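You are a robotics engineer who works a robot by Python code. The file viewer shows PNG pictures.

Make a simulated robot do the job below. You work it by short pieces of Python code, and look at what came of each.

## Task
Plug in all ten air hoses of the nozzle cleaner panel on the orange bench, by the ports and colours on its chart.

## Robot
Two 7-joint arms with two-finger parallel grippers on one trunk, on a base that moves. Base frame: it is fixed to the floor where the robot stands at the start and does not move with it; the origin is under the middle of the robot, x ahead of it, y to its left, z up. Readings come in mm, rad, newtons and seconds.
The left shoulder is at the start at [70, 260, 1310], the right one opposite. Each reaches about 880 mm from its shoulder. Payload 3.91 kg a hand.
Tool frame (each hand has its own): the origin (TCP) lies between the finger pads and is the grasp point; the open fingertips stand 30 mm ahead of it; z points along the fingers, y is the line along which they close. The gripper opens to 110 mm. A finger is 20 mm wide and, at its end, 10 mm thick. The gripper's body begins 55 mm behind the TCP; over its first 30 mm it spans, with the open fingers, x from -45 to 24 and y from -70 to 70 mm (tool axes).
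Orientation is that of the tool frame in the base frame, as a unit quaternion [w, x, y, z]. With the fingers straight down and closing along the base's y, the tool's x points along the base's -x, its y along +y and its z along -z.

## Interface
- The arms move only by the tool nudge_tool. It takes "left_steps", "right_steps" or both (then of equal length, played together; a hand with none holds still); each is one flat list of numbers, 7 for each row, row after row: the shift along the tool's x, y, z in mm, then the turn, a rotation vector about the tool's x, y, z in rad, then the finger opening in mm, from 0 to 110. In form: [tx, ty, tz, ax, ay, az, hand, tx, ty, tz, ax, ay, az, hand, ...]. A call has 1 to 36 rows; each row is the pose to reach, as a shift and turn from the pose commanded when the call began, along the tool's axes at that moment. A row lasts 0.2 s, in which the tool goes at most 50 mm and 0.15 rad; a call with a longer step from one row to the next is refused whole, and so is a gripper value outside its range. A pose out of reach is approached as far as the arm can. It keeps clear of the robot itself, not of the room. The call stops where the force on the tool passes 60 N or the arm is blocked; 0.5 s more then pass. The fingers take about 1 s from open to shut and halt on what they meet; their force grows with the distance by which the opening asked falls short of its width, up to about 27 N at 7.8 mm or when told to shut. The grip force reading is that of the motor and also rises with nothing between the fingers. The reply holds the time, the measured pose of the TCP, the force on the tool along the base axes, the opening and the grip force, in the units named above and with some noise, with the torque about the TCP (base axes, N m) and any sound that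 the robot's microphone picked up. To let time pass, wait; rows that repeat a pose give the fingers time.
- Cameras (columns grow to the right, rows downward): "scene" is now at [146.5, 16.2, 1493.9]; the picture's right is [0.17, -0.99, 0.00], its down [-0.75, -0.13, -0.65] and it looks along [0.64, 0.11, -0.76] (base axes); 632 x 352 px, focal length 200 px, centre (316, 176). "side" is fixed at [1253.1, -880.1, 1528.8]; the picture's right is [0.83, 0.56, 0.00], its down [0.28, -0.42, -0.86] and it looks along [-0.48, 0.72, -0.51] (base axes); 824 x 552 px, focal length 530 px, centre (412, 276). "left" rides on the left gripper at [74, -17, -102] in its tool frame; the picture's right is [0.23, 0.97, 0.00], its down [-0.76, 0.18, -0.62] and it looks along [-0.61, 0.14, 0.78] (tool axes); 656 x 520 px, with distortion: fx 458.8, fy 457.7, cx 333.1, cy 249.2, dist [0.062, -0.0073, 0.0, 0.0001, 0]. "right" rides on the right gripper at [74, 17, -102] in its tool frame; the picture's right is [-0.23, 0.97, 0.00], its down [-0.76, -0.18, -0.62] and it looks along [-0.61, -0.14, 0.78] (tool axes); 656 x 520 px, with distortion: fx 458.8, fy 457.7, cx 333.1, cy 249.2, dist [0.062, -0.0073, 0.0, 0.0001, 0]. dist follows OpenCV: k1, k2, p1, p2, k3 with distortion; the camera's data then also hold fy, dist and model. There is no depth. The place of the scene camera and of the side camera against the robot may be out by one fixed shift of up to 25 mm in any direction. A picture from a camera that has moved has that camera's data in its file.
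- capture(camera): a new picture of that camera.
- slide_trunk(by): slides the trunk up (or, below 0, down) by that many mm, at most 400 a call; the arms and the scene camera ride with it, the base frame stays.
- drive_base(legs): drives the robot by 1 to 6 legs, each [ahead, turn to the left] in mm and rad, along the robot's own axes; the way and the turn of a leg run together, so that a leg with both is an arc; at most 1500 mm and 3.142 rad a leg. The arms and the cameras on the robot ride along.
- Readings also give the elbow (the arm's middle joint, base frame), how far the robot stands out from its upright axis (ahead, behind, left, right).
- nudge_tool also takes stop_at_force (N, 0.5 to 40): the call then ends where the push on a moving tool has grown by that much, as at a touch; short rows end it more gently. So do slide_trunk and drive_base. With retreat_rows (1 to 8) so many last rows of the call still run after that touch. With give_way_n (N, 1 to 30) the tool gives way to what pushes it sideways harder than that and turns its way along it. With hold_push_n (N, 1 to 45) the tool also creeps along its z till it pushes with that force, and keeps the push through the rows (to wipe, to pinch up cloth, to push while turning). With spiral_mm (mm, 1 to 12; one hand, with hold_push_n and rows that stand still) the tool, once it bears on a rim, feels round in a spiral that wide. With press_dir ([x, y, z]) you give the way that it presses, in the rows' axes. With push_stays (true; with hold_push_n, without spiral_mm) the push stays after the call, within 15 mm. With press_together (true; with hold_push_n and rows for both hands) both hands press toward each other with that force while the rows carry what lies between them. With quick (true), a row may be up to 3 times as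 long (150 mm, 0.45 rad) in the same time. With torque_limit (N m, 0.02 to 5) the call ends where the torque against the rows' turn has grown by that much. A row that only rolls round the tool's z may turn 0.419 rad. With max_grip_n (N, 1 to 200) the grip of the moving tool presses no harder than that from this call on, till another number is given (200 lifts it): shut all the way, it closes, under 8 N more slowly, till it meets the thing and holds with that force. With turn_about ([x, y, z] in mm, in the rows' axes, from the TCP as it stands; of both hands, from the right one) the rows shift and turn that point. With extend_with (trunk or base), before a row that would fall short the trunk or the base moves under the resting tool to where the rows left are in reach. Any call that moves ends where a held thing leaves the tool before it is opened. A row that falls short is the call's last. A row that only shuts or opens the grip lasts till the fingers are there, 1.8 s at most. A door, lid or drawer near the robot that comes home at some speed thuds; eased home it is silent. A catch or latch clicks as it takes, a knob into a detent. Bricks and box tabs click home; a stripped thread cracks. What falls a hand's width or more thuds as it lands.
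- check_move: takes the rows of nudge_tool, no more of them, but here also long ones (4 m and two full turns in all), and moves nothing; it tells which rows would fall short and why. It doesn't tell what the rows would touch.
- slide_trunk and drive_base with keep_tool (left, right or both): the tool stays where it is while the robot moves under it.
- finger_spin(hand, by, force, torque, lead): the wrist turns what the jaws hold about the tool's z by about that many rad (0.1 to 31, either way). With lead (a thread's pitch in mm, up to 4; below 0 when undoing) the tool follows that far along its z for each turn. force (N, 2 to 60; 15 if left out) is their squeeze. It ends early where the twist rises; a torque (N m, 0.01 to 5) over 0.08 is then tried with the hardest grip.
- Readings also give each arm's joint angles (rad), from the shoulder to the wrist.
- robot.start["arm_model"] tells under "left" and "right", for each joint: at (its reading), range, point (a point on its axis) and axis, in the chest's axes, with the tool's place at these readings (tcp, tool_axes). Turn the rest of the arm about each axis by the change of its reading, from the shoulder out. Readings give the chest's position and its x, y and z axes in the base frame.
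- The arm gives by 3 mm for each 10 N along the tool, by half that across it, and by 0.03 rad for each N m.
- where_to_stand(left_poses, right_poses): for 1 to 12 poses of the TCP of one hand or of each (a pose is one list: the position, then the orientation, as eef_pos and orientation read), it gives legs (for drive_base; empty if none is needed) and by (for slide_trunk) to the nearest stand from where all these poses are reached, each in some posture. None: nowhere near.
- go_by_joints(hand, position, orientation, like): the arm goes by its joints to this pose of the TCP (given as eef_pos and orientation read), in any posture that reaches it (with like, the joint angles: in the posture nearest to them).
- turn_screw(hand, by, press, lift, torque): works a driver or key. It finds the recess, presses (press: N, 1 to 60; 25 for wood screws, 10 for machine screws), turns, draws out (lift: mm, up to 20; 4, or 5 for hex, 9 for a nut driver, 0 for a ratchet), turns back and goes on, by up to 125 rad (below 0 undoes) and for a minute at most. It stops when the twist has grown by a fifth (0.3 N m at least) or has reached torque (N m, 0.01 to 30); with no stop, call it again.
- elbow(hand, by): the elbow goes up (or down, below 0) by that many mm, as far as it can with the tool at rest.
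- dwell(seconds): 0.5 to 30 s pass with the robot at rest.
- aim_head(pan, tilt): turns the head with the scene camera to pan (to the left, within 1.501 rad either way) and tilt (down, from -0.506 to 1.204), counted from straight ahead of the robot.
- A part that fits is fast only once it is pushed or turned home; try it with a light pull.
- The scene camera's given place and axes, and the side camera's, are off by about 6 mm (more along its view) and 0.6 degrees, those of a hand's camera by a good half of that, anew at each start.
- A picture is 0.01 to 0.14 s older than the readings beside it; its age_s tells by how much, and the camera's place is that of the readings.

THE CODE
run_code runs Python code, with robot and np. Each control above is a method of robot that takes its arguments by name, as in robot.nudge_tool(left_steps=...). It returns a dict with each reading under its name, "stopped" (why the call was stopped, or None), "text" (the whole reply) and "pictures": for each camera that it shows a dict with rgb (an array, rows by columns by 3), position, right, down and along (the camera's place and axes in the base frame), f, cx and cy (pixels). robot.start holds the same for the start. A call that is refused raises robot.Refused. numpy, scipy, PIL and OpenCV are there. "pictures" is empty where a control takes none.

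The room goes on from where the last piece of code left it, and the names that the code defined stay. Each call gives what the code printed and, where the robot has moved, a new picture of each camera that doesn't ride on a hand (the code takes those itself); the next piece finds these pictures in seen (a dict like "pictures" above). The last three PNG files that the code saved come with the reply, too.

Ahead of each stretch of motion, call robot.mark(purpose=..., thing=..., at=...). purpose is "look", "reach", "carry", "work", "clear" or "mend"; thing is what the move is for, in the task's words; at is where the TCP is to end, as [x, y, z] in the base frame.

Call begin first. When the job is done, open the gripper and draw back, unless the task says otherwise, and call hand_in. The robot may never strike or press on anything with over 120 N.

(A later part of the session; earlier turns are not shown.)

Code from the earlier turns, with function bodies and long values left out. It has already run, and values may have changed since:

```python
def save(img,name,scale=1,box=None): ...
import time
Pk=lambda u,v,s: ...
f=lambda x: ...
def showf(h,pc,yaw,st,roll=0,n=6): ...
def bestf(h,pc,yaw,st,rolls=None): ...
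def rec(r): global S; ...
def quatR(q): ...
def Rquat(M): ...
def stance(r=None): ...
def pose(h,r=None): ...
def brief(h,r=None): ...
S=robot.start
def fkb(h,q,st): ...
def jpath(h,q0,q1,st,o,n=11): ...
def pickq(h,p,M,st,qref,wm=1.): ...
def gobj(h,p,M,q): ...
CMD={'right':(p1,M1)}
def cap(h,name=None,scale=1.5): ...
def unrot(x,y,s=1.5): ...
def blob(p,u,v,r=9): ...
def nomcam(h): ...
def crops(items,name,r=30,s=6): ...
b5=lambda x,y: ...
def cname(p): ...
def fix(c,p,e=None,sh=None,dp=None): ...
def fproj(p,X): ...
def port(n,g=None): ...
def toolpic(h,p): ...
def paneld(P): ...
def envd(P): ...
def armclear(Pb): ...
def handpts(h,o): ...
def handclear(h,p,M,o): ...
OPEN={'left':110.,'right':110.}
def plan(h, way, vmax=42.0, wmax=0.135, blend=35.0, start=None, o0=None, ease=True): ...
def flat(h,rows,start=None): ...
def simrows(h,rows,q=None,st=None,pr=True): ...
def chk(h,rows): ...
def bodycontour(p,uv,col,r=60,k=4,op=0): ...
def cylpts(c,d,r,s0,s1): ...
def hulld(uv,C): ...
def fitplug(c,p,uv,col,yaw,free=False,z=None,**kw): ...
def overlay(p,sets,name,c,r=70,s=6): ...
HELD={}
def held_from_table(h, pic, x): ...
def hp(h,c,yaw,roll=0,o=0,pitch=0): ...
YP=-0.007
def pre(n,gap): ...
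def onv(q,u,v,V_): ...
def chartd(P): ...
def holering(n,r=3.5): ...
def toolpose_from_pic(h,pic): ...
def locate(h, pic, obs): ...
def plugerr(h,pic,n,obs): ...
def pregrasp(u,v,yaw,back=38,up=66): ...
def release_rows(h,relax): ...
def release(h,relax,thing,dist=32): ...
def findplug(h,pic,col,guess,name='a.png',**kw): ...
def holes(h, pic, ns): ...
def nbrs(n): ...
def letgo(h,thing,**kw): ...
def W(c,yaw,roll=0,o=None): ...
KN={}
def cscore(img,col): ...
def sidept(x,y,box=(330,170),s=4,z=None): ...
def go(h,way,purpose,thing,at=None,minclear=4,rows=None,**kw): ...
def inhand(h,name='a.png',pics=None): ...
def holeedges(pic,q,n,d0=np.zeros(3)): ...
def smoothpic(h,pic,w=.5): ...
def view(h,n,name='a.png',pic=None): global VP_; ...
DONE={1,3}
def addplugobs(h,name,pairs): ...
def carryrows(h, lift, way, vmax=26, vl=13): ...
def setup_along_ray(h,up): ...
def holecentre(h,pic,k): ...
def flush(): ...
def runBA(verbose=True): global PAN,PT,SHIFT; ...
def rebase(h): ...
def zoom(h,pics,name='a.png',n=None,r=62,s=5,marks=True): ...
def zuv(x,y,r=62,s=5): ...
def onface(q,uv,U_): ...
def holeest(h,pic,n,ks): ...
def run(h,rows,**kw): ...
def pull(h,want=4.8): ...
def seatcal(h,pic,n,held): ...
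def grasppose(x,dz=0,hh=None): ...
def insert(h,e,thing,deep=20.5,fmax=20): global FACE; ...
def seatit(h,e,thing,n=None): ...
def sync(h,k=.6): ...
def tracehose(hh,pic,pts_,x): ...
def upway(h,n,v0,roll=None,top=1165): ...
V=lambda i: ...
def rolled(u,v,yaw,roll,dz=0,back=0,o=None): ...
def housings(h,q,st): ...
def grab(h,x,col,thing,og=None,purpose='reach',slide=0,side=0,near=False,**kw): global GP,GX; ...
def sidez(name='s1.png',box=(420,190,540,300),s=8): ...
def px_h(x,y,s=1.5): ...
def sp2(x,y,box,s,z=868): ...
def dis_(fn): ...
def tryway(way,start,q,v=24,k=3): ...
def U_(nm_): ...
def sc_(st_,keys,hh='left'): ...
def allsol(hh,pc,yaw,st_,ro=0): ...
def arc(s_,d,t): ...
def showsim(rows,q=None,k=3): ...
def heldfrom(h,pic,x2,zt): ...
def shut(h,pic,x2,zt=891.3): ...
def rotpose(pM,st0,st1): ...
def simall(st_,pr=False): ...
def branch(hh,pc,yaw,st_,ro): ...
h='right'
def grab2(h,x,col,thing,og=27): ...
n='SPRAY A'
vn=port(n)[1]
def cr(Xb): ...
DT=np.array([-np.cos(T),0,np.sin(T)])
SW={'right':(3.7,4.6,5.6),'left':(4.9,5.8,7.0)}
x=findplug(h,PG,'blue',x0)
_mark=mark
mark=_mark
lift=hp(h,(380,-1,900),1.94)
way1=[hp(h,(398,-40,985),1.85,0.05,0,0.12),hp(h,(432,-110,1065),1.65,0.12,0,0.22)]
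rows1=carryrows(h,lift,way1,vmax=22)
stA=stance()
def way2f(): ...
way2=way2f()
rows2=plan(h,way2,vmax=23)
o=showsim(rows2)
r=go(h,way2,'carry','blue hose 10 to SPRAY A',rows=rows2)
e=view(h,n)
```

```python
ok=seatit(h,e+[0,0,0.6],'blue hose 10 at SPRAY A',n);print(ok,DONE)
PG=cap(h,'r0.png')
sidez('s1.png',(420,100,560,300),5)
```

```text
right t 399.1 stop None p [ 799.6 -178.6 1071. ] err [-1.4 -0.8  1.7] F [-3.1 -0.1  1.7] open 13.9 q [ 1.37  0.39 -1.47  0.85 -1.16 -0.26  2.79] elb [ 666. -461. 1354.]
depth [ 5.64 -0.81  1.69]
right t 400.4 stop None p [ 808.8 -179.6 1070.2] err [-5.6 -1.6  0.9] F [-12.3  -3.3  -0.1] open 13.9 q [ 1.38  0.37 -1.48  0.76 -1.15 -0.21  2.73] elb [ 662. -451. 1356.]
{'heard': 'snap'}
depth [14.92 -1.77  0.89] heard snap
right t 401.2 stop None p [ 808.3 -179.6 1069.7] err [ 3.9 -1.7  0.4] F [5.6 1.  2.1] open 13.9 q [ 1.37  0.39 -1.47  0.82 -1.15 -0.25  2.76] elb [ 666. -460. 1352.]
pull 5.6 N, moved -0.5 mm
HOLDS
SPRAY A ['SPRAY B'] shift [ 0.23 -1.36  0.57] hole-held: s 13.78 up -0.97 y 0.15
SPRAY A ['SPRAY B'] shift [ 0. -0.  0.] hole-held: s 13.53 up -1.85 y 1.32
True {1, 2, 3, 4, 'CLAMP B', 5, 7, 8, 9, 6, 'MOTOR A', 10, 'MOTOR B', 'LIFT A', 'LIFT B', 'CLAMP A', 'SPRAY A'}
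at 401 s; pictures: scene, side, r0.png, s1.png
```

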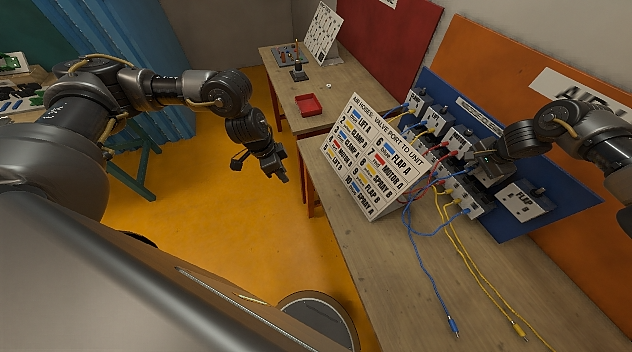

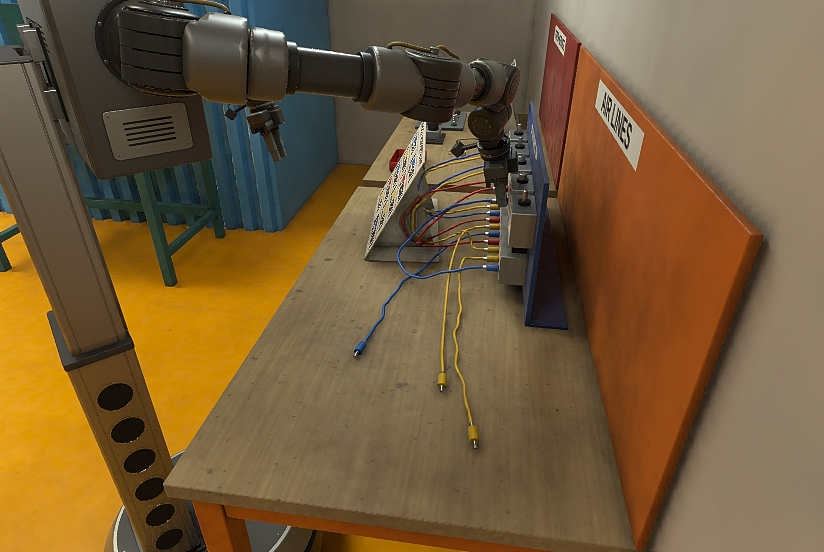

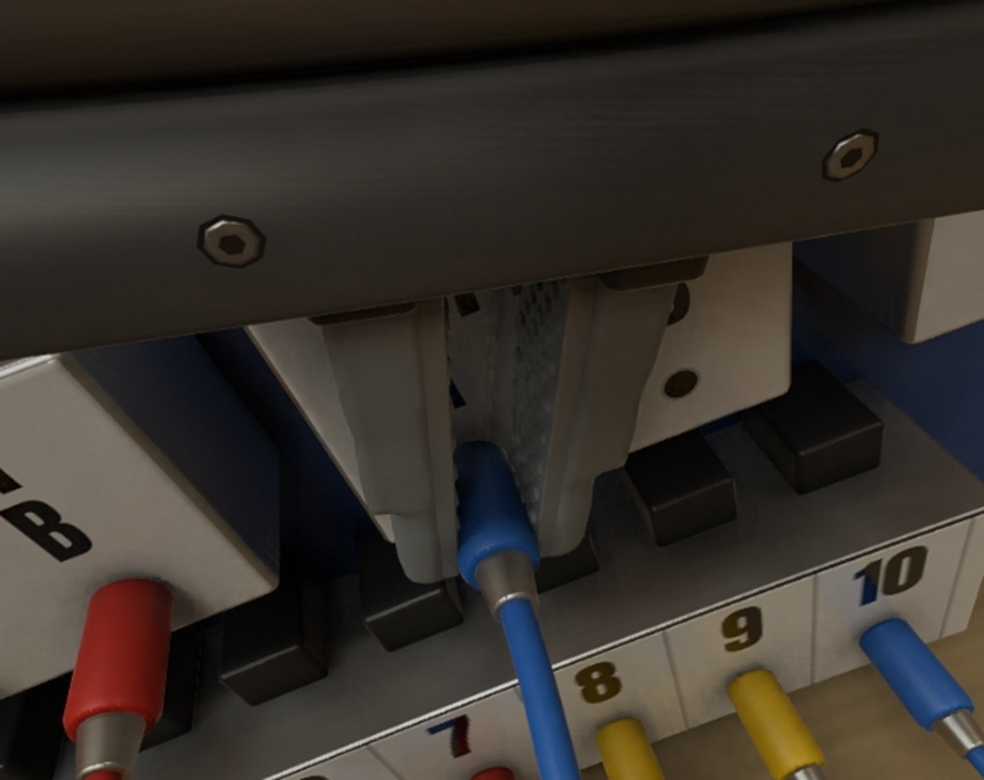

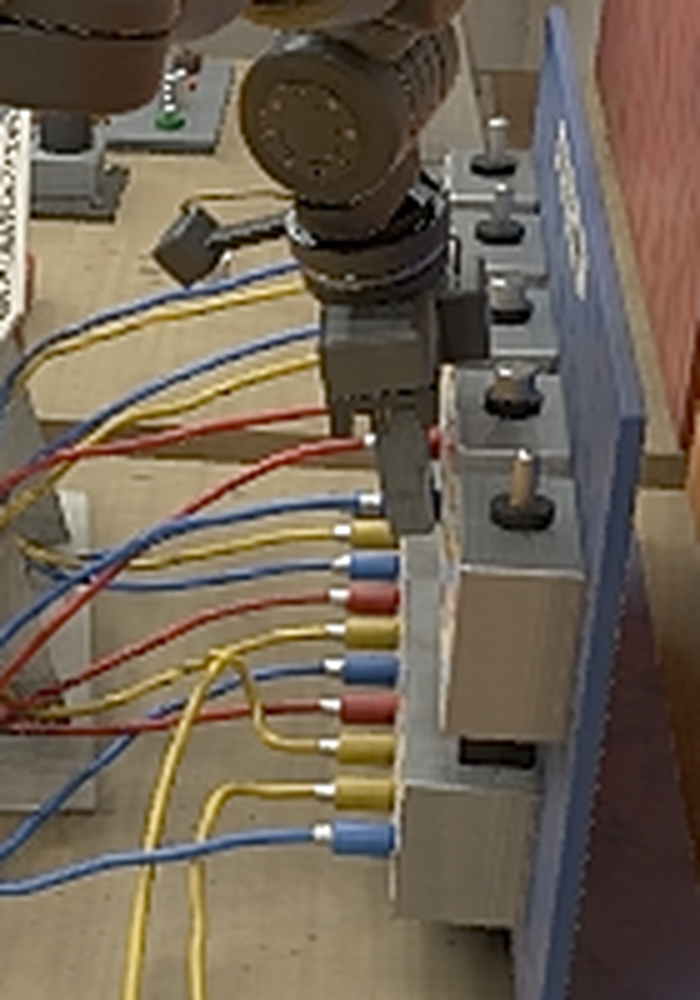

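```python
letgo(h,'blue hose 10 at SPRAY A'); sync(h)
way=[W((765,-215,1110),0.3,0.25),W((715,-310,1095),0.7,0.2),W((640,-400,1045),1.0,0.12)]
rows=plan(h,way);o=showsim(rows)
r=go(h,way,'clear','right hand, away from the panel',rows=rows);sync(h)
for nm_,(p1_,p2_) in {'blue2 R':((256,794),(285,755)),'yel3 R':((518,893),(519,850)),'yel4 R':((621,1065),(610,1020))}.items():
    a_=sidept(*p1_,(280,100),3.2);b_=sidept(*p2_,(280,100),3.2)
    KN[nm_]=np.array([a_[0],a_[1]-1,np.arctan2(*(a_-b_)[[1,0]])]);print(nm_,KN[nm_])
st0=stance()
for hd_ in (-0.5,-0.58,-0.66,-0.74):
    st_=(st0[0],st0[1],hd_,st0[3])
    print(hd_,[round(bestf('left',np.array([KN[k][0],KN[k][1],868]),KN[k][2],st_)[0],2) for k in ('yel3 R','blue2 R','yel4 R')],[round(bestf('left',np.array(U_(k)[0]),0,st_,rolls=(-0.15,))[0],2) for k in ('SPRAY B','FLAP A','FLAP B')])
```

```text
right t 403.3 stop None p [ 800.5 -187.2 1100.3] err [-0.7 -1.6  0.6] F [ 0.  -0.2 -0.2] open 27.0 q [ 1.41  0.43 -1.43  0.93 -1.23 -0.27  2.81] elb [ 678. -475. 1364.]
sim rows 10 ok True minmargin 0.12 clear arm/chart/panel/table [108.  91.  15. 176.] qend [ 1.23  1.   -1.44  2.09 -1.3  -0.3   2.4 ] elb [ 705. -689. 1347.]
0 [ 793. -194. 1107.] [ 1.41  0.47 -1.42  1.01 -1.26 -0.27  2.81] True [108.  91.  15. 211.]
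3 [ 746. -254. 1130.] [ 1.4   0.68 -1.38  1.44 -1.34 -0.21  2.67] True [144. 123.  56. 234.]
6 [ 693. -343. 1106.] [ 1.33  0.89 -1.39  1.83 -1.34 -0.2   2.49] True [163. 165.  94. 211.]
9 [ 640. -406. 1070.] [ 1.23  1.   -1.44  2.09 -1.3  -0.3   2.4 ] True [200. 219. 142. 176.]
sim rows 10 ok True minmargin 0.12 clear arm/chart/panel/table [108.  91.  15. 176.] qend [ 1.23  1.   -1.44  2.09 -1.3  -0.3   2.4 ] elb [ 705. -689. 1347.]
right t 405.8 stop None p [ 639.3 -405.6 1071.1] err [-0.6  0.2  0.8] F [-0.2  0.4  0.2] open 28.3 q [ 1.3   1.   -1.54  2.09 -1.24 -0.29  2.4 ] elb [ 705. -687. 1360.]
blue2 R [ 551.79 -536.52   -1.79]
yel3 R [ 719.8  -602.51   -1.49]
yel4 R [ 783.57 -722.47   -1.34]
-0.5 [np.float64(0.64), np.float64(0.62), -9] [np.float64(0.48), np.float64(0.5), np.float64(0.42)]
-0.58 [np.float64(0.66), np.float64(0.64), np.float64(0.39)] [np.float64(0.51), np.float64(0.44), np.float64(0.42)]
-0.66 [np.float64(0.69), np.float64(0.61), np.float64(0.52)] [np.float64(0.53), np.float64(0.47), np.float64(0.42)]
-0.74 [np.float64(0.68), np.float64(0.57), np.float64(0.65)] [-9, np.float64(0.51), np.float64(0.44)]
at 406 s; pictures: scene, side
```

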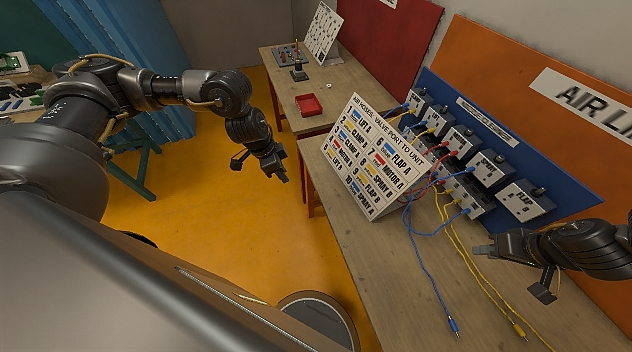

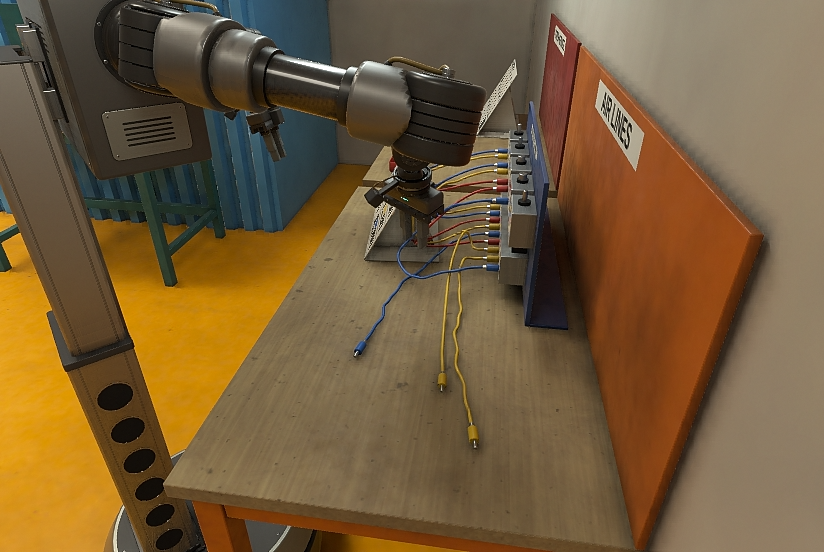

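```python
x0=KN['yel3 R']
mark('reach','yellow hose 8, free end',[x0[0],x0[1],891])
r=robot.drive_base(legs=[[0,-0.65-stance()[2]]]);rec(r);print(r['stopped'],stance())
for k in CMD:CMD[k]=pose(k)
h='left';YT=.40;BACK=-0.6
print(pose(h)[0])
wayA=[W((685,-562,985),-1.5,-0.02),pregrasp(*x0,back=30,up=52)]
rowsA=plan(h,wayA);o=showsim(rowsA)
r=go(h,wayA,'reach','yellow hose 8, free end',rows=rowsA)
sync(h)
PG=cap(h,'r0.png');x=findplug(h,PG,'yellow',x0);print(x)
```

```text
None (np.float64(101.08416526068036), np.float64(-505.9262708473948), np.float64(-0.6411996770719027), np.float64(1420.0))
[ 612.59 -546.07 1090.4 ]
sim rows 6 ok True minmargin 0.23 clear arm/chart/panel/table [116. 271. 144.  51.] qend [ 1.12  0.76 -1.59  1.48 -1.   -0.25  1.33] elb [ 668. -306. 1291.]
0 [ 625. -548. 1076.] [ 1.29  0.95 -1.51  2.11 -1.24 -0.26  1.82] True [160. 271. 200. 184.]
3 [ 696. -561.  987.] [ 1.18  0.83 -1.57  1.66 -1.11 -0.26  1.46] True [137. 291. 155.  95.]
5 [ 717. -569.  942.] [ 1.12  0.76 -1.59  1.48 -1.   -0.25  1.33] True [116. 306. 144.  51.]
sim rows 6 ok True minmargin 0.23 clear arm/chart/panel/table [116. 271. 144.  51.] qend [ 1.12  0.76 -1.59  1.48 -1.   -0.25  1.33] elb [ 668. -306. 1291.]
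left t 411.6 stop None p [ 717.7 -567.5  942.5] err [0.6 1.3 0.4] F [0.3 0.6 0.4] open 28.8 q [ 1.13  0.76 -1.6   1.48 -1.   -0.24  1.33] elb [ 668. -305. 1294.]
plug [ 719.35 -602.75   -1.53] rms 0.57
[ 719.35 -602.75   -1.53]
at 412 s; pictures: scene, side, r0.png, a.png
```

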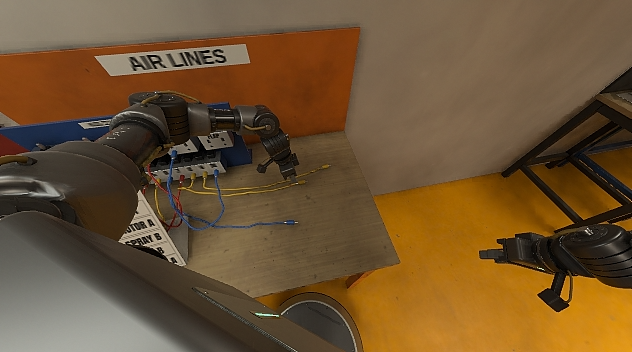

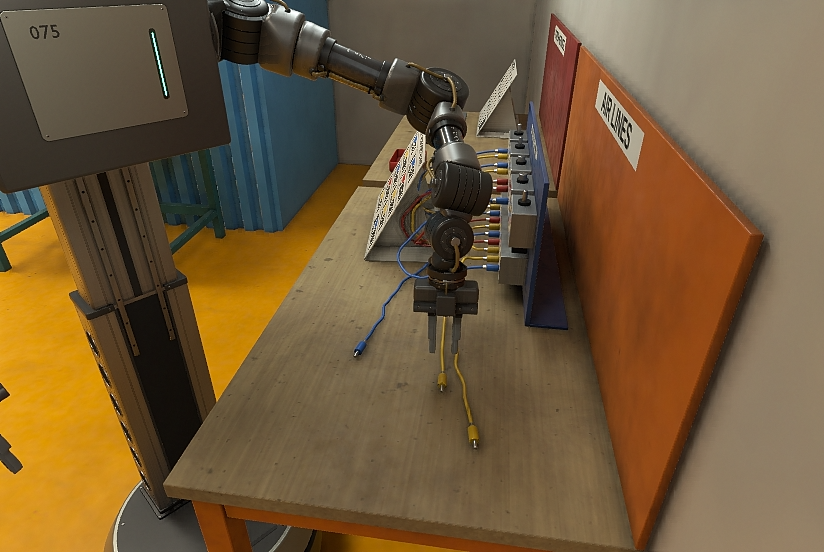

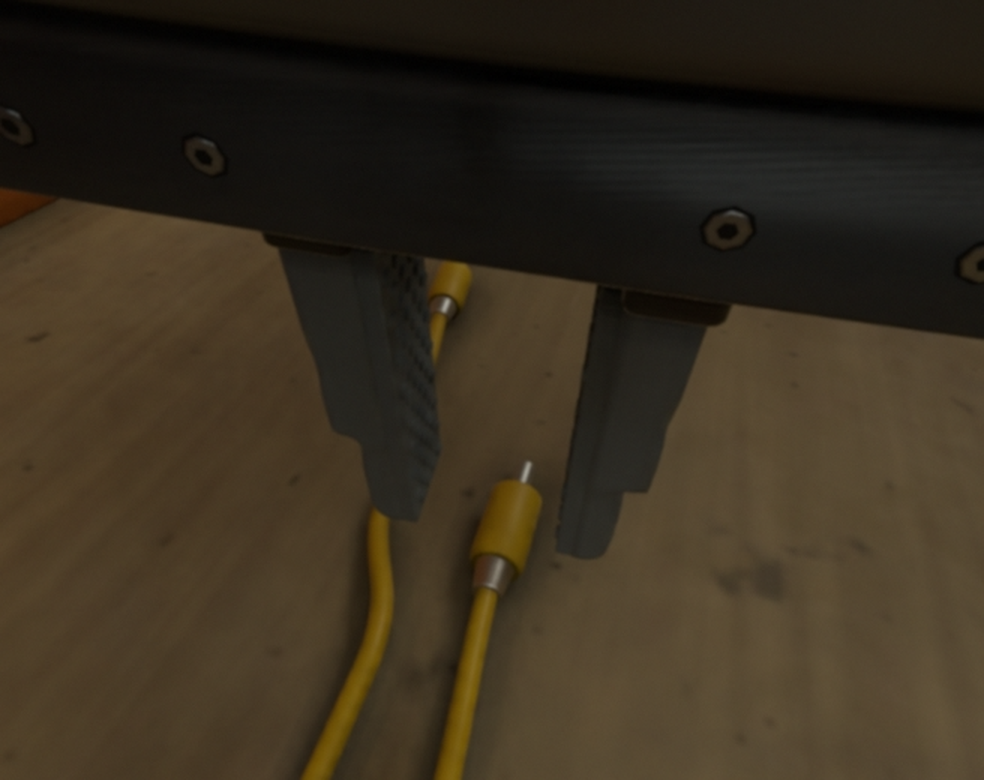

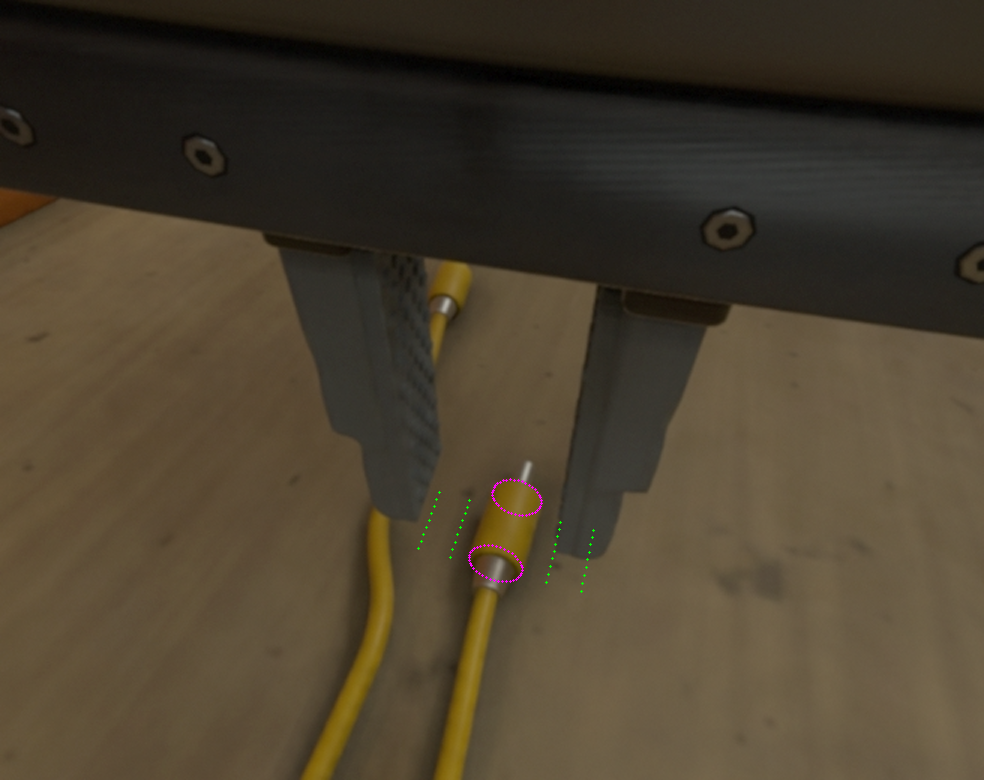

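```python
BACK=0.0
x2=grab2(h,x,'yellow','yellow hose 8, free end');print(HELD)
n='SPRAY B';vn=port(n)[1]
lift=hp(h,(719,-598,900),-1.53)
wayC=[hp(h,(715,-555,1000),-1.45,-0.05,0,0.12),hp(h,(725,-440,1105),-1.1,-0.1,0,0.2),hp(h,(752,-320,1150),-0.55,-0.15,0,0.15),hp(h,(765,vn-22,1135),-0.18,-0.15,0,0.06)]+upway(h,n,0)
rows=carryrows(h,lift,wayC,vmax=26);o=showsim(rows)
```

```text
sim rows 5 ok True minmargin 0.48 clear arm/chart/panel/table [118. 318. 148.  -1.] qend [ 1.07  0.63 -1.64  1.25 -0.9  -0.2   1.21] elb [ 657. -350. 1262.]
left t 412.9 stop None p [ 717.6 -600.3  892.4] err [-1.6 -1.9  2.3] F [-0.6  2.   3.9] open 26.9 q [ 1.07  0.62 -1.63  1.24 -0.92 -0.2   1.2 ] elb [ 656. -351. 1261.]
plug [ 719.29 -604.07   -1.53] rms 0.50
in tool [ 0.7   1.93 25.23] s 4.12
shift -1.67526970137577
left t 413.8 stop None p [ 717.7 -600.1  892.4] err [-1.4 -3.4  2.3] F [-0.8  0.3  5.2] open 26.9 q [ 1.06  0.63 -1.62  1.25 -0.91 -0.2   1.2 ] elb [ 653. -351. 1262.]
plug [ 719.07 -603.08   -1.53] rms 0.66
in tool [ 0.73  1.89 25.22] s 4.10
left t 414.4 stop None p [ 717.4 -599.4  891.3] err [-1.8 -2.7  1.2] F [-0.2 -0.7  5.4] open 14.0 q [ 1.06  0.63 -1.62  1.25 -0.91 -0.2   1.2 ] elb [ 656. -349. 1260.]
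{'right': array([ 0.08, -0.4 , 24.64]), 'left': array([ 0.73,  0.  , 25.22])}
sim rows 26 ok True minmargin 0.26 clear arm/chart/panel/table [95. 73. 18.  9.] qend [ 1.17  1.59 -1.53  1.69 -0.97 -0.05  2.31] elb [ 556.  -50. 1411.]
0 [ 719. -596.  900.] [ 1.08  0.65 -1.62  1.29 -0.93 -0.21  1.22] True [123. 337. 160.   9.]
3 [ 718. -588.  935.] [ 1.12  0.72 -1.59  1.41 -0.99 -0.22  1.28] True [119. 325. 152.  44.]
6 [ 716. -562.  993.] [ 1.16  0.87 -1.53  1.62 -1.03 -0.2   1.38] True [119. 289. 136. 101.]
9 [ 718. -515. 1054.] [ 1.2   1.07 -1.46  1.83 -1.06 -0.16  1.53] True [124. 237. 105. 162.]
12 [ 721. -457. 1106.] [ 1.24  1.27 -1.4   1.98 -1.09 -0.11  1.69] True [124. 190.  82. 213.]
15 [ 731. -391. 1144.] [ 1.28  1.46 -1.36  2.04 -1.12 -0.07  1.88] True [105. 157.  83. 251.]
18 [ 746. -319. 1169.] [ 1.32  1.6  -1.33  2.03 -1.19 -0.04  2.08] True [121. 143.  70. 276.]
21 [ 759. -244. 1156.] [ 1.29  1.68 -1.36  1.91 -1.21 -0.04  2.26] True [126. 120.  52. 264.]
24 [ 778. -219. 1089.] [ 1.2   1.62 -1.49  1.74 -1.03 -0.05  2.31] True [111.  79.  26. 196.]
25 [ 784. -219. 1070.] [ 1.17  1.59 -1.53  1.69 -0.97 -0.05  2.31] True [ 95.  73.  18. 177.]
at 415 s; pictures: scene, side, b.png, a.png
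```

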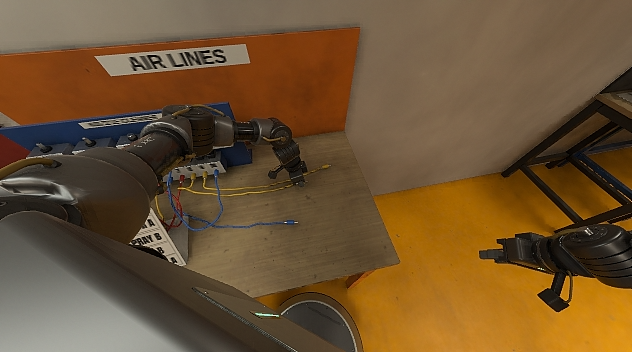

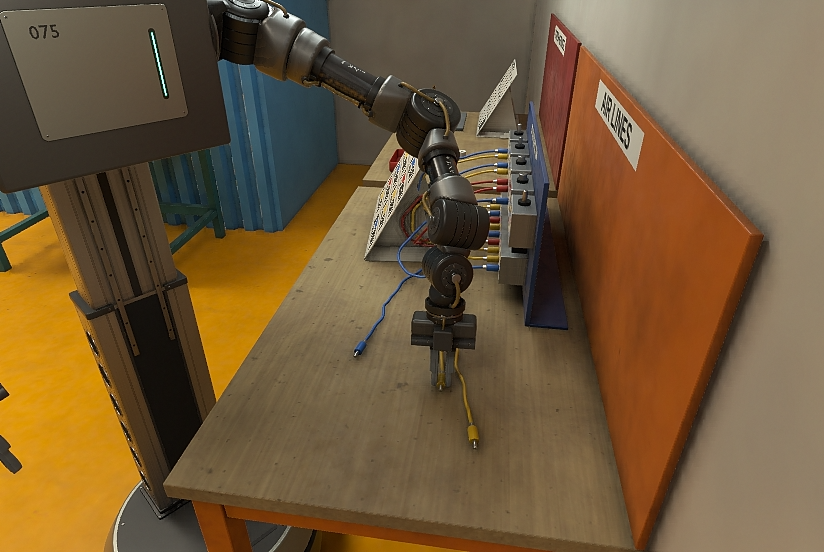

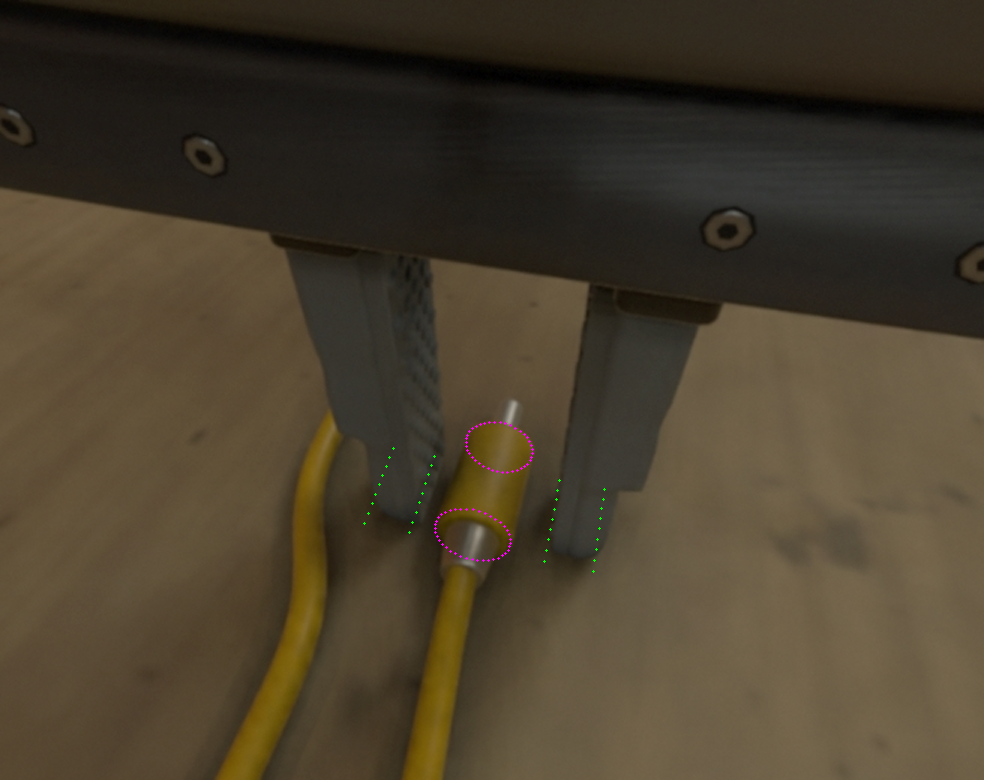

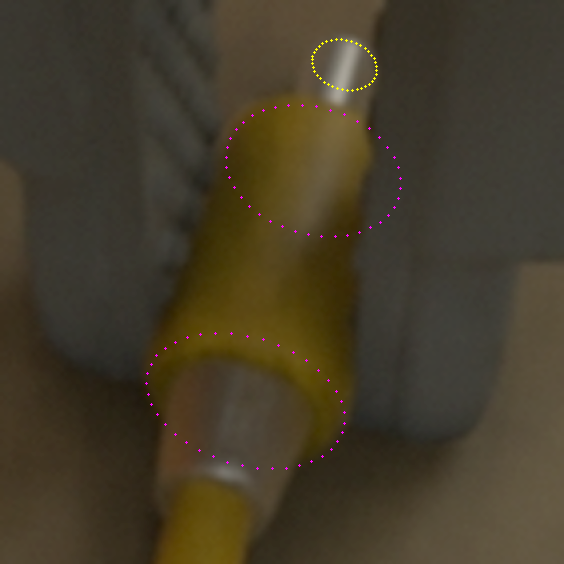

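```python
HELD[h]=HELD[h]+0.65*DT
wayC=[hp(h,(715,-555,1000),-1.45,-0.05,0,0.12),hp(h,(725,-440,1105),-1.1,-0.1,0,0.2),hp(h,(752,-320,1150),-0.55,-0.15,0,0.15),hp(h,(765,vn-22,1135),-0.18,-0.15,0,0.06)]+upway(h,n,0)
rows=carryrows(h,lift,wayC,vmax=26)
r=go(h,wayC,'carry','yellow hose 8 to SPRAY B',rows=rows)
sync(h)
e=view(h,n);print(e)
sidez('s1.png',(360,100,560,330),4.5)
```

```text
sim rows 26 ok True minmargin 0.26 clear arm/chart/panel/table [96. 73. 19.  9.] qend [ 1.17  1.59 -1.53  1.7  -0.97 -0.06  2.31] elb [ 556.  -50. 1411.]
(resync)
left t 416.5 stop stopped in row 8 (left hand): the held thing left the tool; the commanded pose is now the measured one p [ 716.7 -571.2  980. ] err [ -66.5 -352.1  -89.7] F [-0.3  0.1  1. ] open 0.0 q [ 1.16  0.83 -1.55  1.58 -1.02 -0.21  1.37] elb [ 670. -282. 1306.]
Traceback (most recent call last):
  File "code165", line 4, in <module>
    r=go(h,wayC,'carry','yellow hose 8 to SPRAY B',rows=rows)
  File "code41", line 23, in go
    r=run(h,rows[i:i+36]);assert not r['stopped']
                                 ^^^^^^^^^^^^^^^^
AssertionError
at 417 s; pictures: scene, side
```

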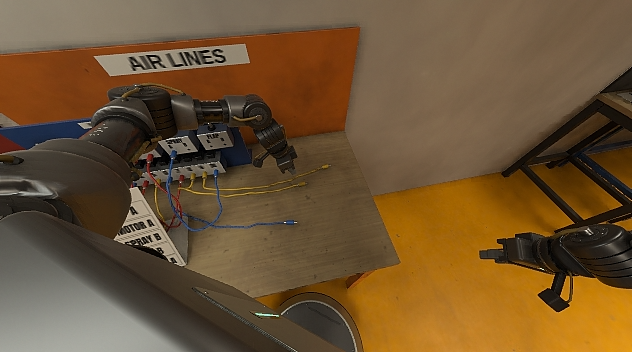

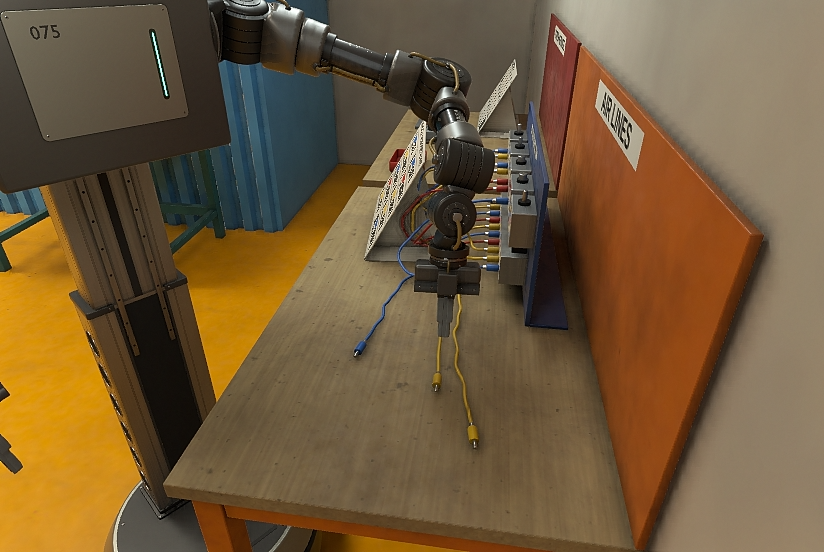

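```python
print([round(float(k[2]),3) for k in rows])
print(OPEN)
print(dis_(run));print('----');print(dis_(flat));print('----');print(dis_(carryrows));print('----');print(dis_(plan))
print(S['text'])
```

```text
[0.0, 0.0, 0.0, 0.0, 0.0, 0.0, 0.0, 0.0, 0.0, 0.0, 0.0, 0.0, 0.0, 0.0, 0.0, 0.0, 0.0, 0.0, 0.0, 0.0, 0.0, 0.0, 0.0, 0.0, 0.0, 0.0]
{'left': np.float64(0.0), 'right': np.float64(29.0)}
p CMD h 0 p0 ;
 rec robot nudge_tool  h '_steps' + flat h, rows CALL kw CALL CALL r, rows ;
 -1 2 OPEN h ;
 pose h CALL p M ;
 np linalg norm|self r, h '_wrist_force' + CALL F, rows ;
 -1 None 2 pc, Mc ;
 r 'stopped' to L11 "row's line" r 'stopped' to L11 np array|self p0 rows k to L3 k, k ;
 0 to L2 ;
 k ;
 + CALL PP ;
 enumerate zip PP None -1 PP 1 None CALL CALL i a b to L9 i ;
 a, b ;
 i 0 bool(> to L8 len rows CALL 1 bool(== to L8 to L6 a, b a - np clip|self p a - b, a - @ max b, a - b, a - @ 1e-09 CALL / 0 1 CALL * + i to L6 ;
 cand ;
 a ;
 i ;
 b ;
 min cand p <code object <lambda> at 0x7ff28ef23870, file "code57", line 7> closure 'key', CALL c, i ;
 c, rows i 1 CMD h ;
 print '(on line)' CALL ;
 to L15 r 'stopped' to L12 kw get|self 'hold_push_n' CALL to L12 np linalg norm|self p pc - CALL 5 F + bool(> to L13 p M CMD h ;
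 print '(resync)' CALL ;
 to L15 F 1.6 bool(< to L14 len rows CALL 3 bool(> to L14 p 2 900 bool(> to L14 pc 0.4 p pc - * + Rot from_rotvec|self 0.3 Rot from_matrix|self M, Mc T @ CALL as_rotvec|self CALL * CALL as_matrix|self CALL Mc @ CMD h ;
 to L15 pc, Mc CMD h ;
 print h 't' r 'time' 'stop' r 'stopped' 'p' p round|self 1 CALL 'err' p pc - round|self 1 CALL 'F' tb r, h '_wrist_force' + CALL round|self 1 CALL 'open' r, h '_opening' + 'q' np array|self r, h '_joint angles' + CALL 'elb' tb r, h '_elbow' + CALL round|self CALL CALL ;
 r items|self CALL k v to L22 k ;
 v ;
 k startswith|self 'left_', 'right_', 'stopped', 'right joints', 'left joints' CALL to L19 to L17 k robot start to L21 to L17 k v to L17 ;
 ex ;
 k ;
 v ;
 ex to L24 print ex CALL ;
 r ;
 ;
 k ;
 ;
 b ;
 a ;
 i ;
 ;
 v ;
 k ;
 np linalg norm|self k 0 p - CALL ;

----
start to L1 ;
 CMD h p0, M0 ;
 out ;
 rows to L3 p, M ;
 o, out ;
 list M0 T p, p0 - @ CALL list Rot from_matrix|self M0 T M @ CALL as_rotvec|self CALL CALL + float np clip|self o 0 110 CALL CALL + += out ;
 to L2 ;
 out x to L6 x ;
 float x CALL to L5 ;
 x ;
 ;
 ;
 x ;

----
plan h, lift way + 2.0 0.25 vmax / False 35 'vmax', 'wmax', 'ease', 'blend' CALL fine ;
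 len fine CALL n ;
 out ;
 0.0 i ;
 0 k ;
 min vmax, k 6 bool(< to L2 7 11 vl, vl vl 4 + vl 8 + k to L3 vmax CALL 2 / sp, k ;
 1 += k ;
 n 1 - i - rem ;
 rem, sp 0.45 * bool(<= to L4 out append|self fine -1 CALL ;
 out ;
 rem 1.6 sp * bool(< to L7 rem, sp 0.8 * bool(> to L5 rem 0.7 * to L6 rem sp ;
 i, sp += i ;
 i, n 1.01 - bool(>= to L8 out append|self fine -1 CALL ;
 out ;
 out append|self fine int round i CALL CALL CALL ;
 to L1
----
blend idx s start to L1 ;
 CMD h p0, M0 ;
 np array|self p0 float CALL M0, o0 to L2 OPEN h to L3 o0 way a b c to L6 a, b ;
 c ;
 np array|self a float CALL b, c to L5 ;
 c ;
 b ;
 a ;
 + W ;
 PP ;
 QQ ;
 OO ;
 zip W None -1 W 1 None CALL to L9 a ;
 A ;
 oa ;
 b ;
 Bm ;
 ob ;
 max np linalg norm|self b, a - CALL Rot from_matrix|self Bm A T @ CALL magnitude|self CALL vmax * wmax / 1 CALL L_ ;
 int np ceil|self L_ CALL CALL n ;
 np arange|self n CALL n / t ;
 PP append|self a, b a - t None None None * + CALL ;
 OO append|self oa ob oa - t * + CALL ;
 QQ append|self Slerp 0 1 Rot from_matrix|self A Bm CALL CALL t CALL as_quat|self CALL CALL ;
 to L8 ;
 np vstack|self PP, W -1 0 None + CALL PP ;
 np r_ np concatenate|self OO CALL W -1 2 OO ;
 np vstack|self QQ Rot from_matrix|self W -1 1 CALL as_quat|self CALL None + CALL QQ ;
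 range 1 len QQ CALL CALL to L12 i ;
 QQ i QQ i 1 - @ 0 bool(< to L11 to L10 QQ i -1 *= ;
 to L10 ;
 len W CALL 2 bool(> to L13 blend to L13 blend <code object sm at 0x7ff28efc0390, file "code23", line 46> closure sm ;
 PP 0 -1 copy|self CALL QQ 0 -1 copy|self CALL b, a ;
 sm PP CALL PP ;
 sm QQ CALL QQ, a ;
 PP 0 -1 ;
 b, QQ 0 -1 ;
 Rot from_quat|self QQ CALL RR ;
 np maximum|self np linalg norm|self np diff|self PP 0 'axis', CALL 1 'axis', CALL vmax / RR 1 None RR None -1 inv|self CALL * magnitude|self CALL wmax / CALL 1e-06 + ds ;
 np r_ 0 np cumsum|self ds CALL s s -1 tot ;
 ease to L14 tot 1.2 bool(> to L14 int np ceil|self tot 1.2 + CALL CALL n ;
 np ones|self n CALL w ;
 0.5 w 0 ;
 0.3 w -1 ;
 to L15 int np ceil|self tot CALL CALL n ;
 np ones|self n CALL w ;
 np cumsum|self w CALL w sum|self CALL / tot * sk ;
 np interp|self sk s np arange|self len s CALL CALL CALL idx idx s <code object <lambda> at 0x7ff28ef605d0, file "code23", line 55> closure I ;
 list zip I PP CALL Rot from_quat|self I QQ CALL CALL as_matrix|self CALL np interp|self idx np arange|self len s CALL CALL OO CALL CALL CALL ;
 ;
 c ;
 b ;
 a ;
 min len X CALL 1 - int blend 2 * CALL CALL k ;
 np vstack|self 2 X 0 * X, k 0 -1 - X 2 X -1 * X -2 k 2 - -1 - CALL E ;
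 gaussian_filter1d E blend 2 / 0 'nearest' 'axis', 'mode' CALL k, k ;
 np array|self range X shape 1 CALL k to L3 k ;
 np interp|self idx np arange|self len s CALL CALL X None None k CALL to L2 ;
 k ;
 CALL T ;
 ;
 k ;

time: 416.5
left_eef_pos: [892.0, -210.1, 980.0]
left_orientation: [0.105, 0.493, 0.861, -0.075]
left_wrist_force: [-0.3, 0.0, 1.0]
left_ft_torque: [0.03, 0.01, 0.04]
left_opening: 0.0
left_grip_force: 21.1
left_joint angles: [1.155, 0.833, -1.548, 1.578, -1.023, -0.208, 1.368]
left_elbow: [726.7, 31.5, 1306.4]
right_eef_pos: [683.1, -815.5, 1069.1]
right_orientation: [0.096, 0.008, 0.993, 0.063]
right_wrist_force: [-0.1, -0.3, 0.5]
right_ft_torque: [0.07, 0.01, -0.02]
right_opening: 28.3
right_grip_force: 0.2
right_joint angles: [1.297, 1.004, -1.539, 2.096, -1.243, -0.29, 2.407]
right_elbow: [479.8, -1024.6, 1358.5]
left joints allow a turn about the tool's z of: [4.712, -1.745]
trunk travel left (down, up): [-929.0, 11.0]
robot x, y, heading: [304.4, -411.9, -0.201]
stands out: [583.0, 284.0, 589.0, 631.0]
chest position: [309.2, -416.3, 1419.4]
chest axes: [[0.9803, -0.1976, -0.0016], [0.1976, 0.9803, 0.0008], [0.0014, -0.0011, 1.0]]
head pan, tilt: [0.421, 0.949]
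stopped in row 8 (left hand): the held thing left the tool; the commanded pose is now the measured one
at 417 s; pictures: none, as the robot has not moved
```

```python
sync(h)
PS=cap('side')
a_=sidept(436.5,380,(0,0),1);b_=sidept(438.5,362,(0,0),1);print(a_,b_,np.arctan2(*(a_-b_)[[1,0]]))
x0=np.array([a_[0],a_[1],-1.55])
way=[pregrasp(*x0,back=30,up=52)]
rows=plan(h,way,vmax=18)
r=go(h,way,'mend','yellow hose 8: pick up the fallen plug',rows=rows)
sync(h)
PG=cap(h,'r0.png');x=findplug(h,PG,'yellow',x0);print(x)
```

```text
[ 711.09 -606.26  867.6 ] [ 709.59 -555.72  867.6 ] -1.5411521367405234
sim rows 4 ok True minmargin 0.45 clear arm/chart/panel/table [118. 302. 142.  51.] qend [ 1.12  0.77 -1.6   1.5  -1.01 -0.24  1.29] elb [ 669. -308. 1291.]
left t 417.8 stop None p [ 710.4 -571.5  941.7] err [ 0.   0.4 -0.4] F [0.  0.5 0.8] open 28.9 q [ 1.12  0.76 -1.59  1.49 -1.01 -0.24  1.28] elb [ 664. -308. 1289.]
plug [ 710.05 -605.51   -1.56] rms 0.56
[ 710.05 -605.51   -1.56]
at 418 s; pictures: scene, side, r0.png, a.png
```

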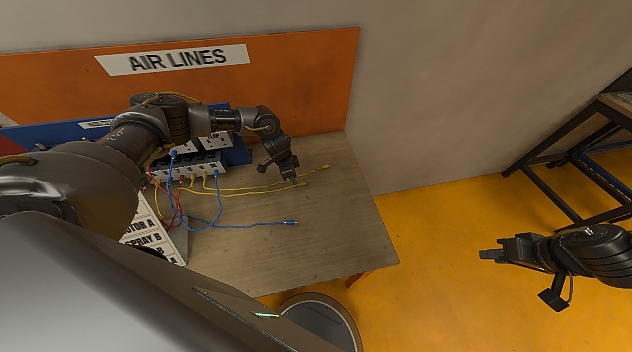

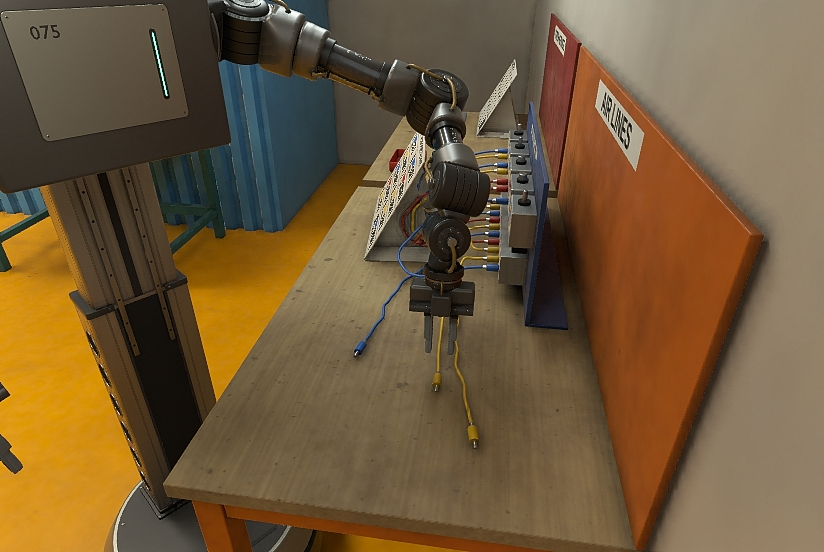

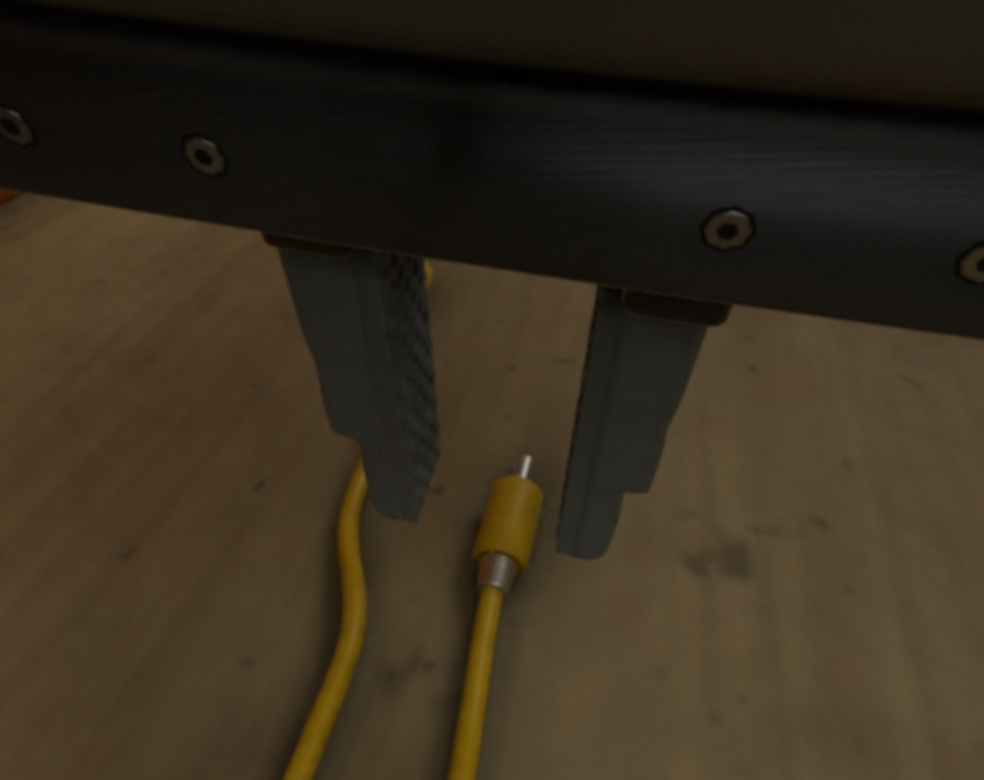

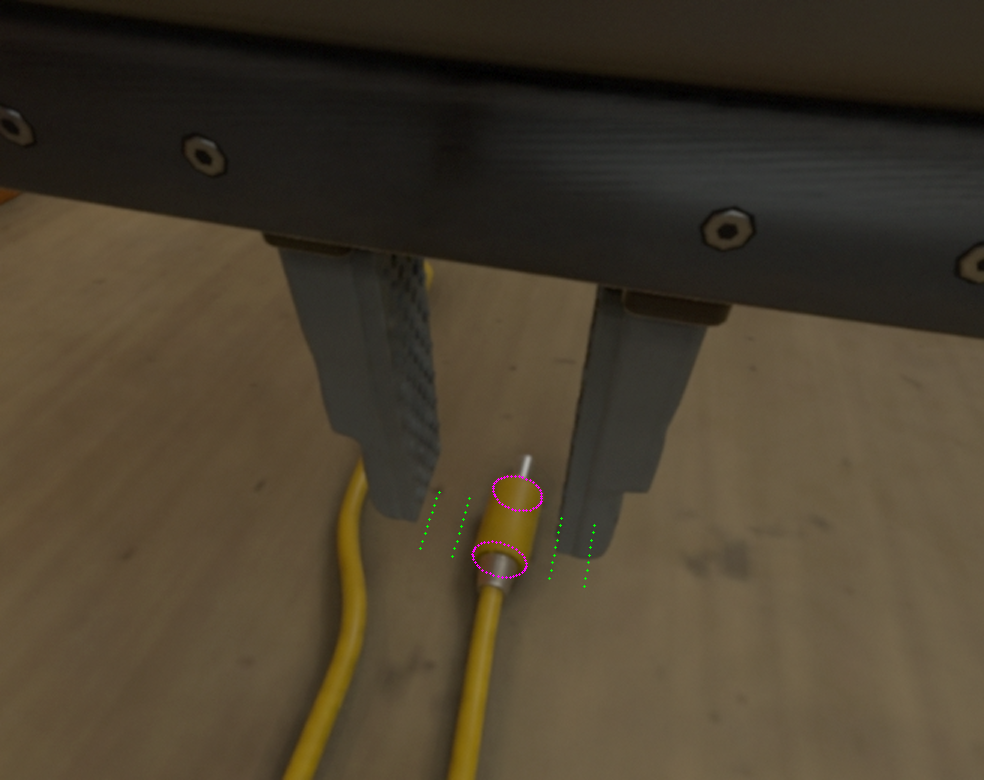

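```python
BACK=0.4;SW['left']=(4.3,5.6,7.4)
mark=lambda p,t,a:_mark('mend',t,a)
x2=grab2(h,x,'yellow','yellow hose 8: pick up the fallen plug');print(HELD,S['left_grip_force'])
mark=_mark
def crop_(pic):
    im=pic['rgb'][::-1,::-1]
    return im[255:400,270:400] if h=='left' else im[270:415,265:395]
def testlift(thing,dz=16,wait=(0.0,0.7,0.7)):
    C0=cap(h);pc,Mc=CMD[h]
    mark('carry',thing,pre(n,11))
    r=run(h,[(pc+[0,0,6],Mc,0),(pc+[0,0,dz-3],Mc,0),(pc+[0,0,dz],Mc,0)])
    cs=[C0];ts=[]
    for w_ in wait:
        time.sleep(w_);cs.append(cap(h));ts.append((S['time'],S[h+'_opening']))
    print(ts)
    im=np.concatenate([crop_(c_) for c_ in cs],1)
    save((255*(im/255)**0.55).astype(np.uint8),'c.png',2.6)
    return r
testlift('yellow hose 8 to SPRAY B');
```

```text
sim rows 5 ok True minmargin 0.47 clear arm/chart/panel/table [122. 319. 152.  -1.] qend [ 1.06  0.63 -1.62  1.27 -0.92 -0.22  1.19] elb [ 655. -349. 1259.]
left t 419.1 stop None p [ 710.1 -599.6  892.4] err [0.1 1.2 2.3] F [0.5 1.6 4.2] open 26.7 q [ 1.07  0.64 -1.64  1.29 -0.91 -0.22  1.2 ] elb [ 658. -347. 1262.]
plug [ 710.64 -604.28   -1.56] rms 0.54
in tool [-2.38  1.02 25.83] s 7.27
left t 419.9 stop None p [ 709.2 -600.   891.1] err [-0.8  0.7  1. ] F [-3.   1.2  2.3] open 13.9 q [ 1.07  0.63 -1.64  1.29 -0.91 -0.22  1.2 ] elb [ 654. -350. 1263.]
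{'right': array([ 0.08, -0.4 , 24.64]), 'left': array([-2.38,  0.  , 25.83])} 27.7
left t 420.8 stop None p [ 709.7 -599.6  904.6] err [-0.3  1.1 -1.5] F [-0.3  0.3 -0.4] open 13.9 q [ 1.09  0.65 -1.63  1.33 -0.94 -0.23  1.22] elb [ 662. -347. 1268.]
[(420.8, 13.9), (420.8, 13.9), (420.8, 13.9)]
at 421 s; pictures: scene, side, b.png, a.png, c.png
```

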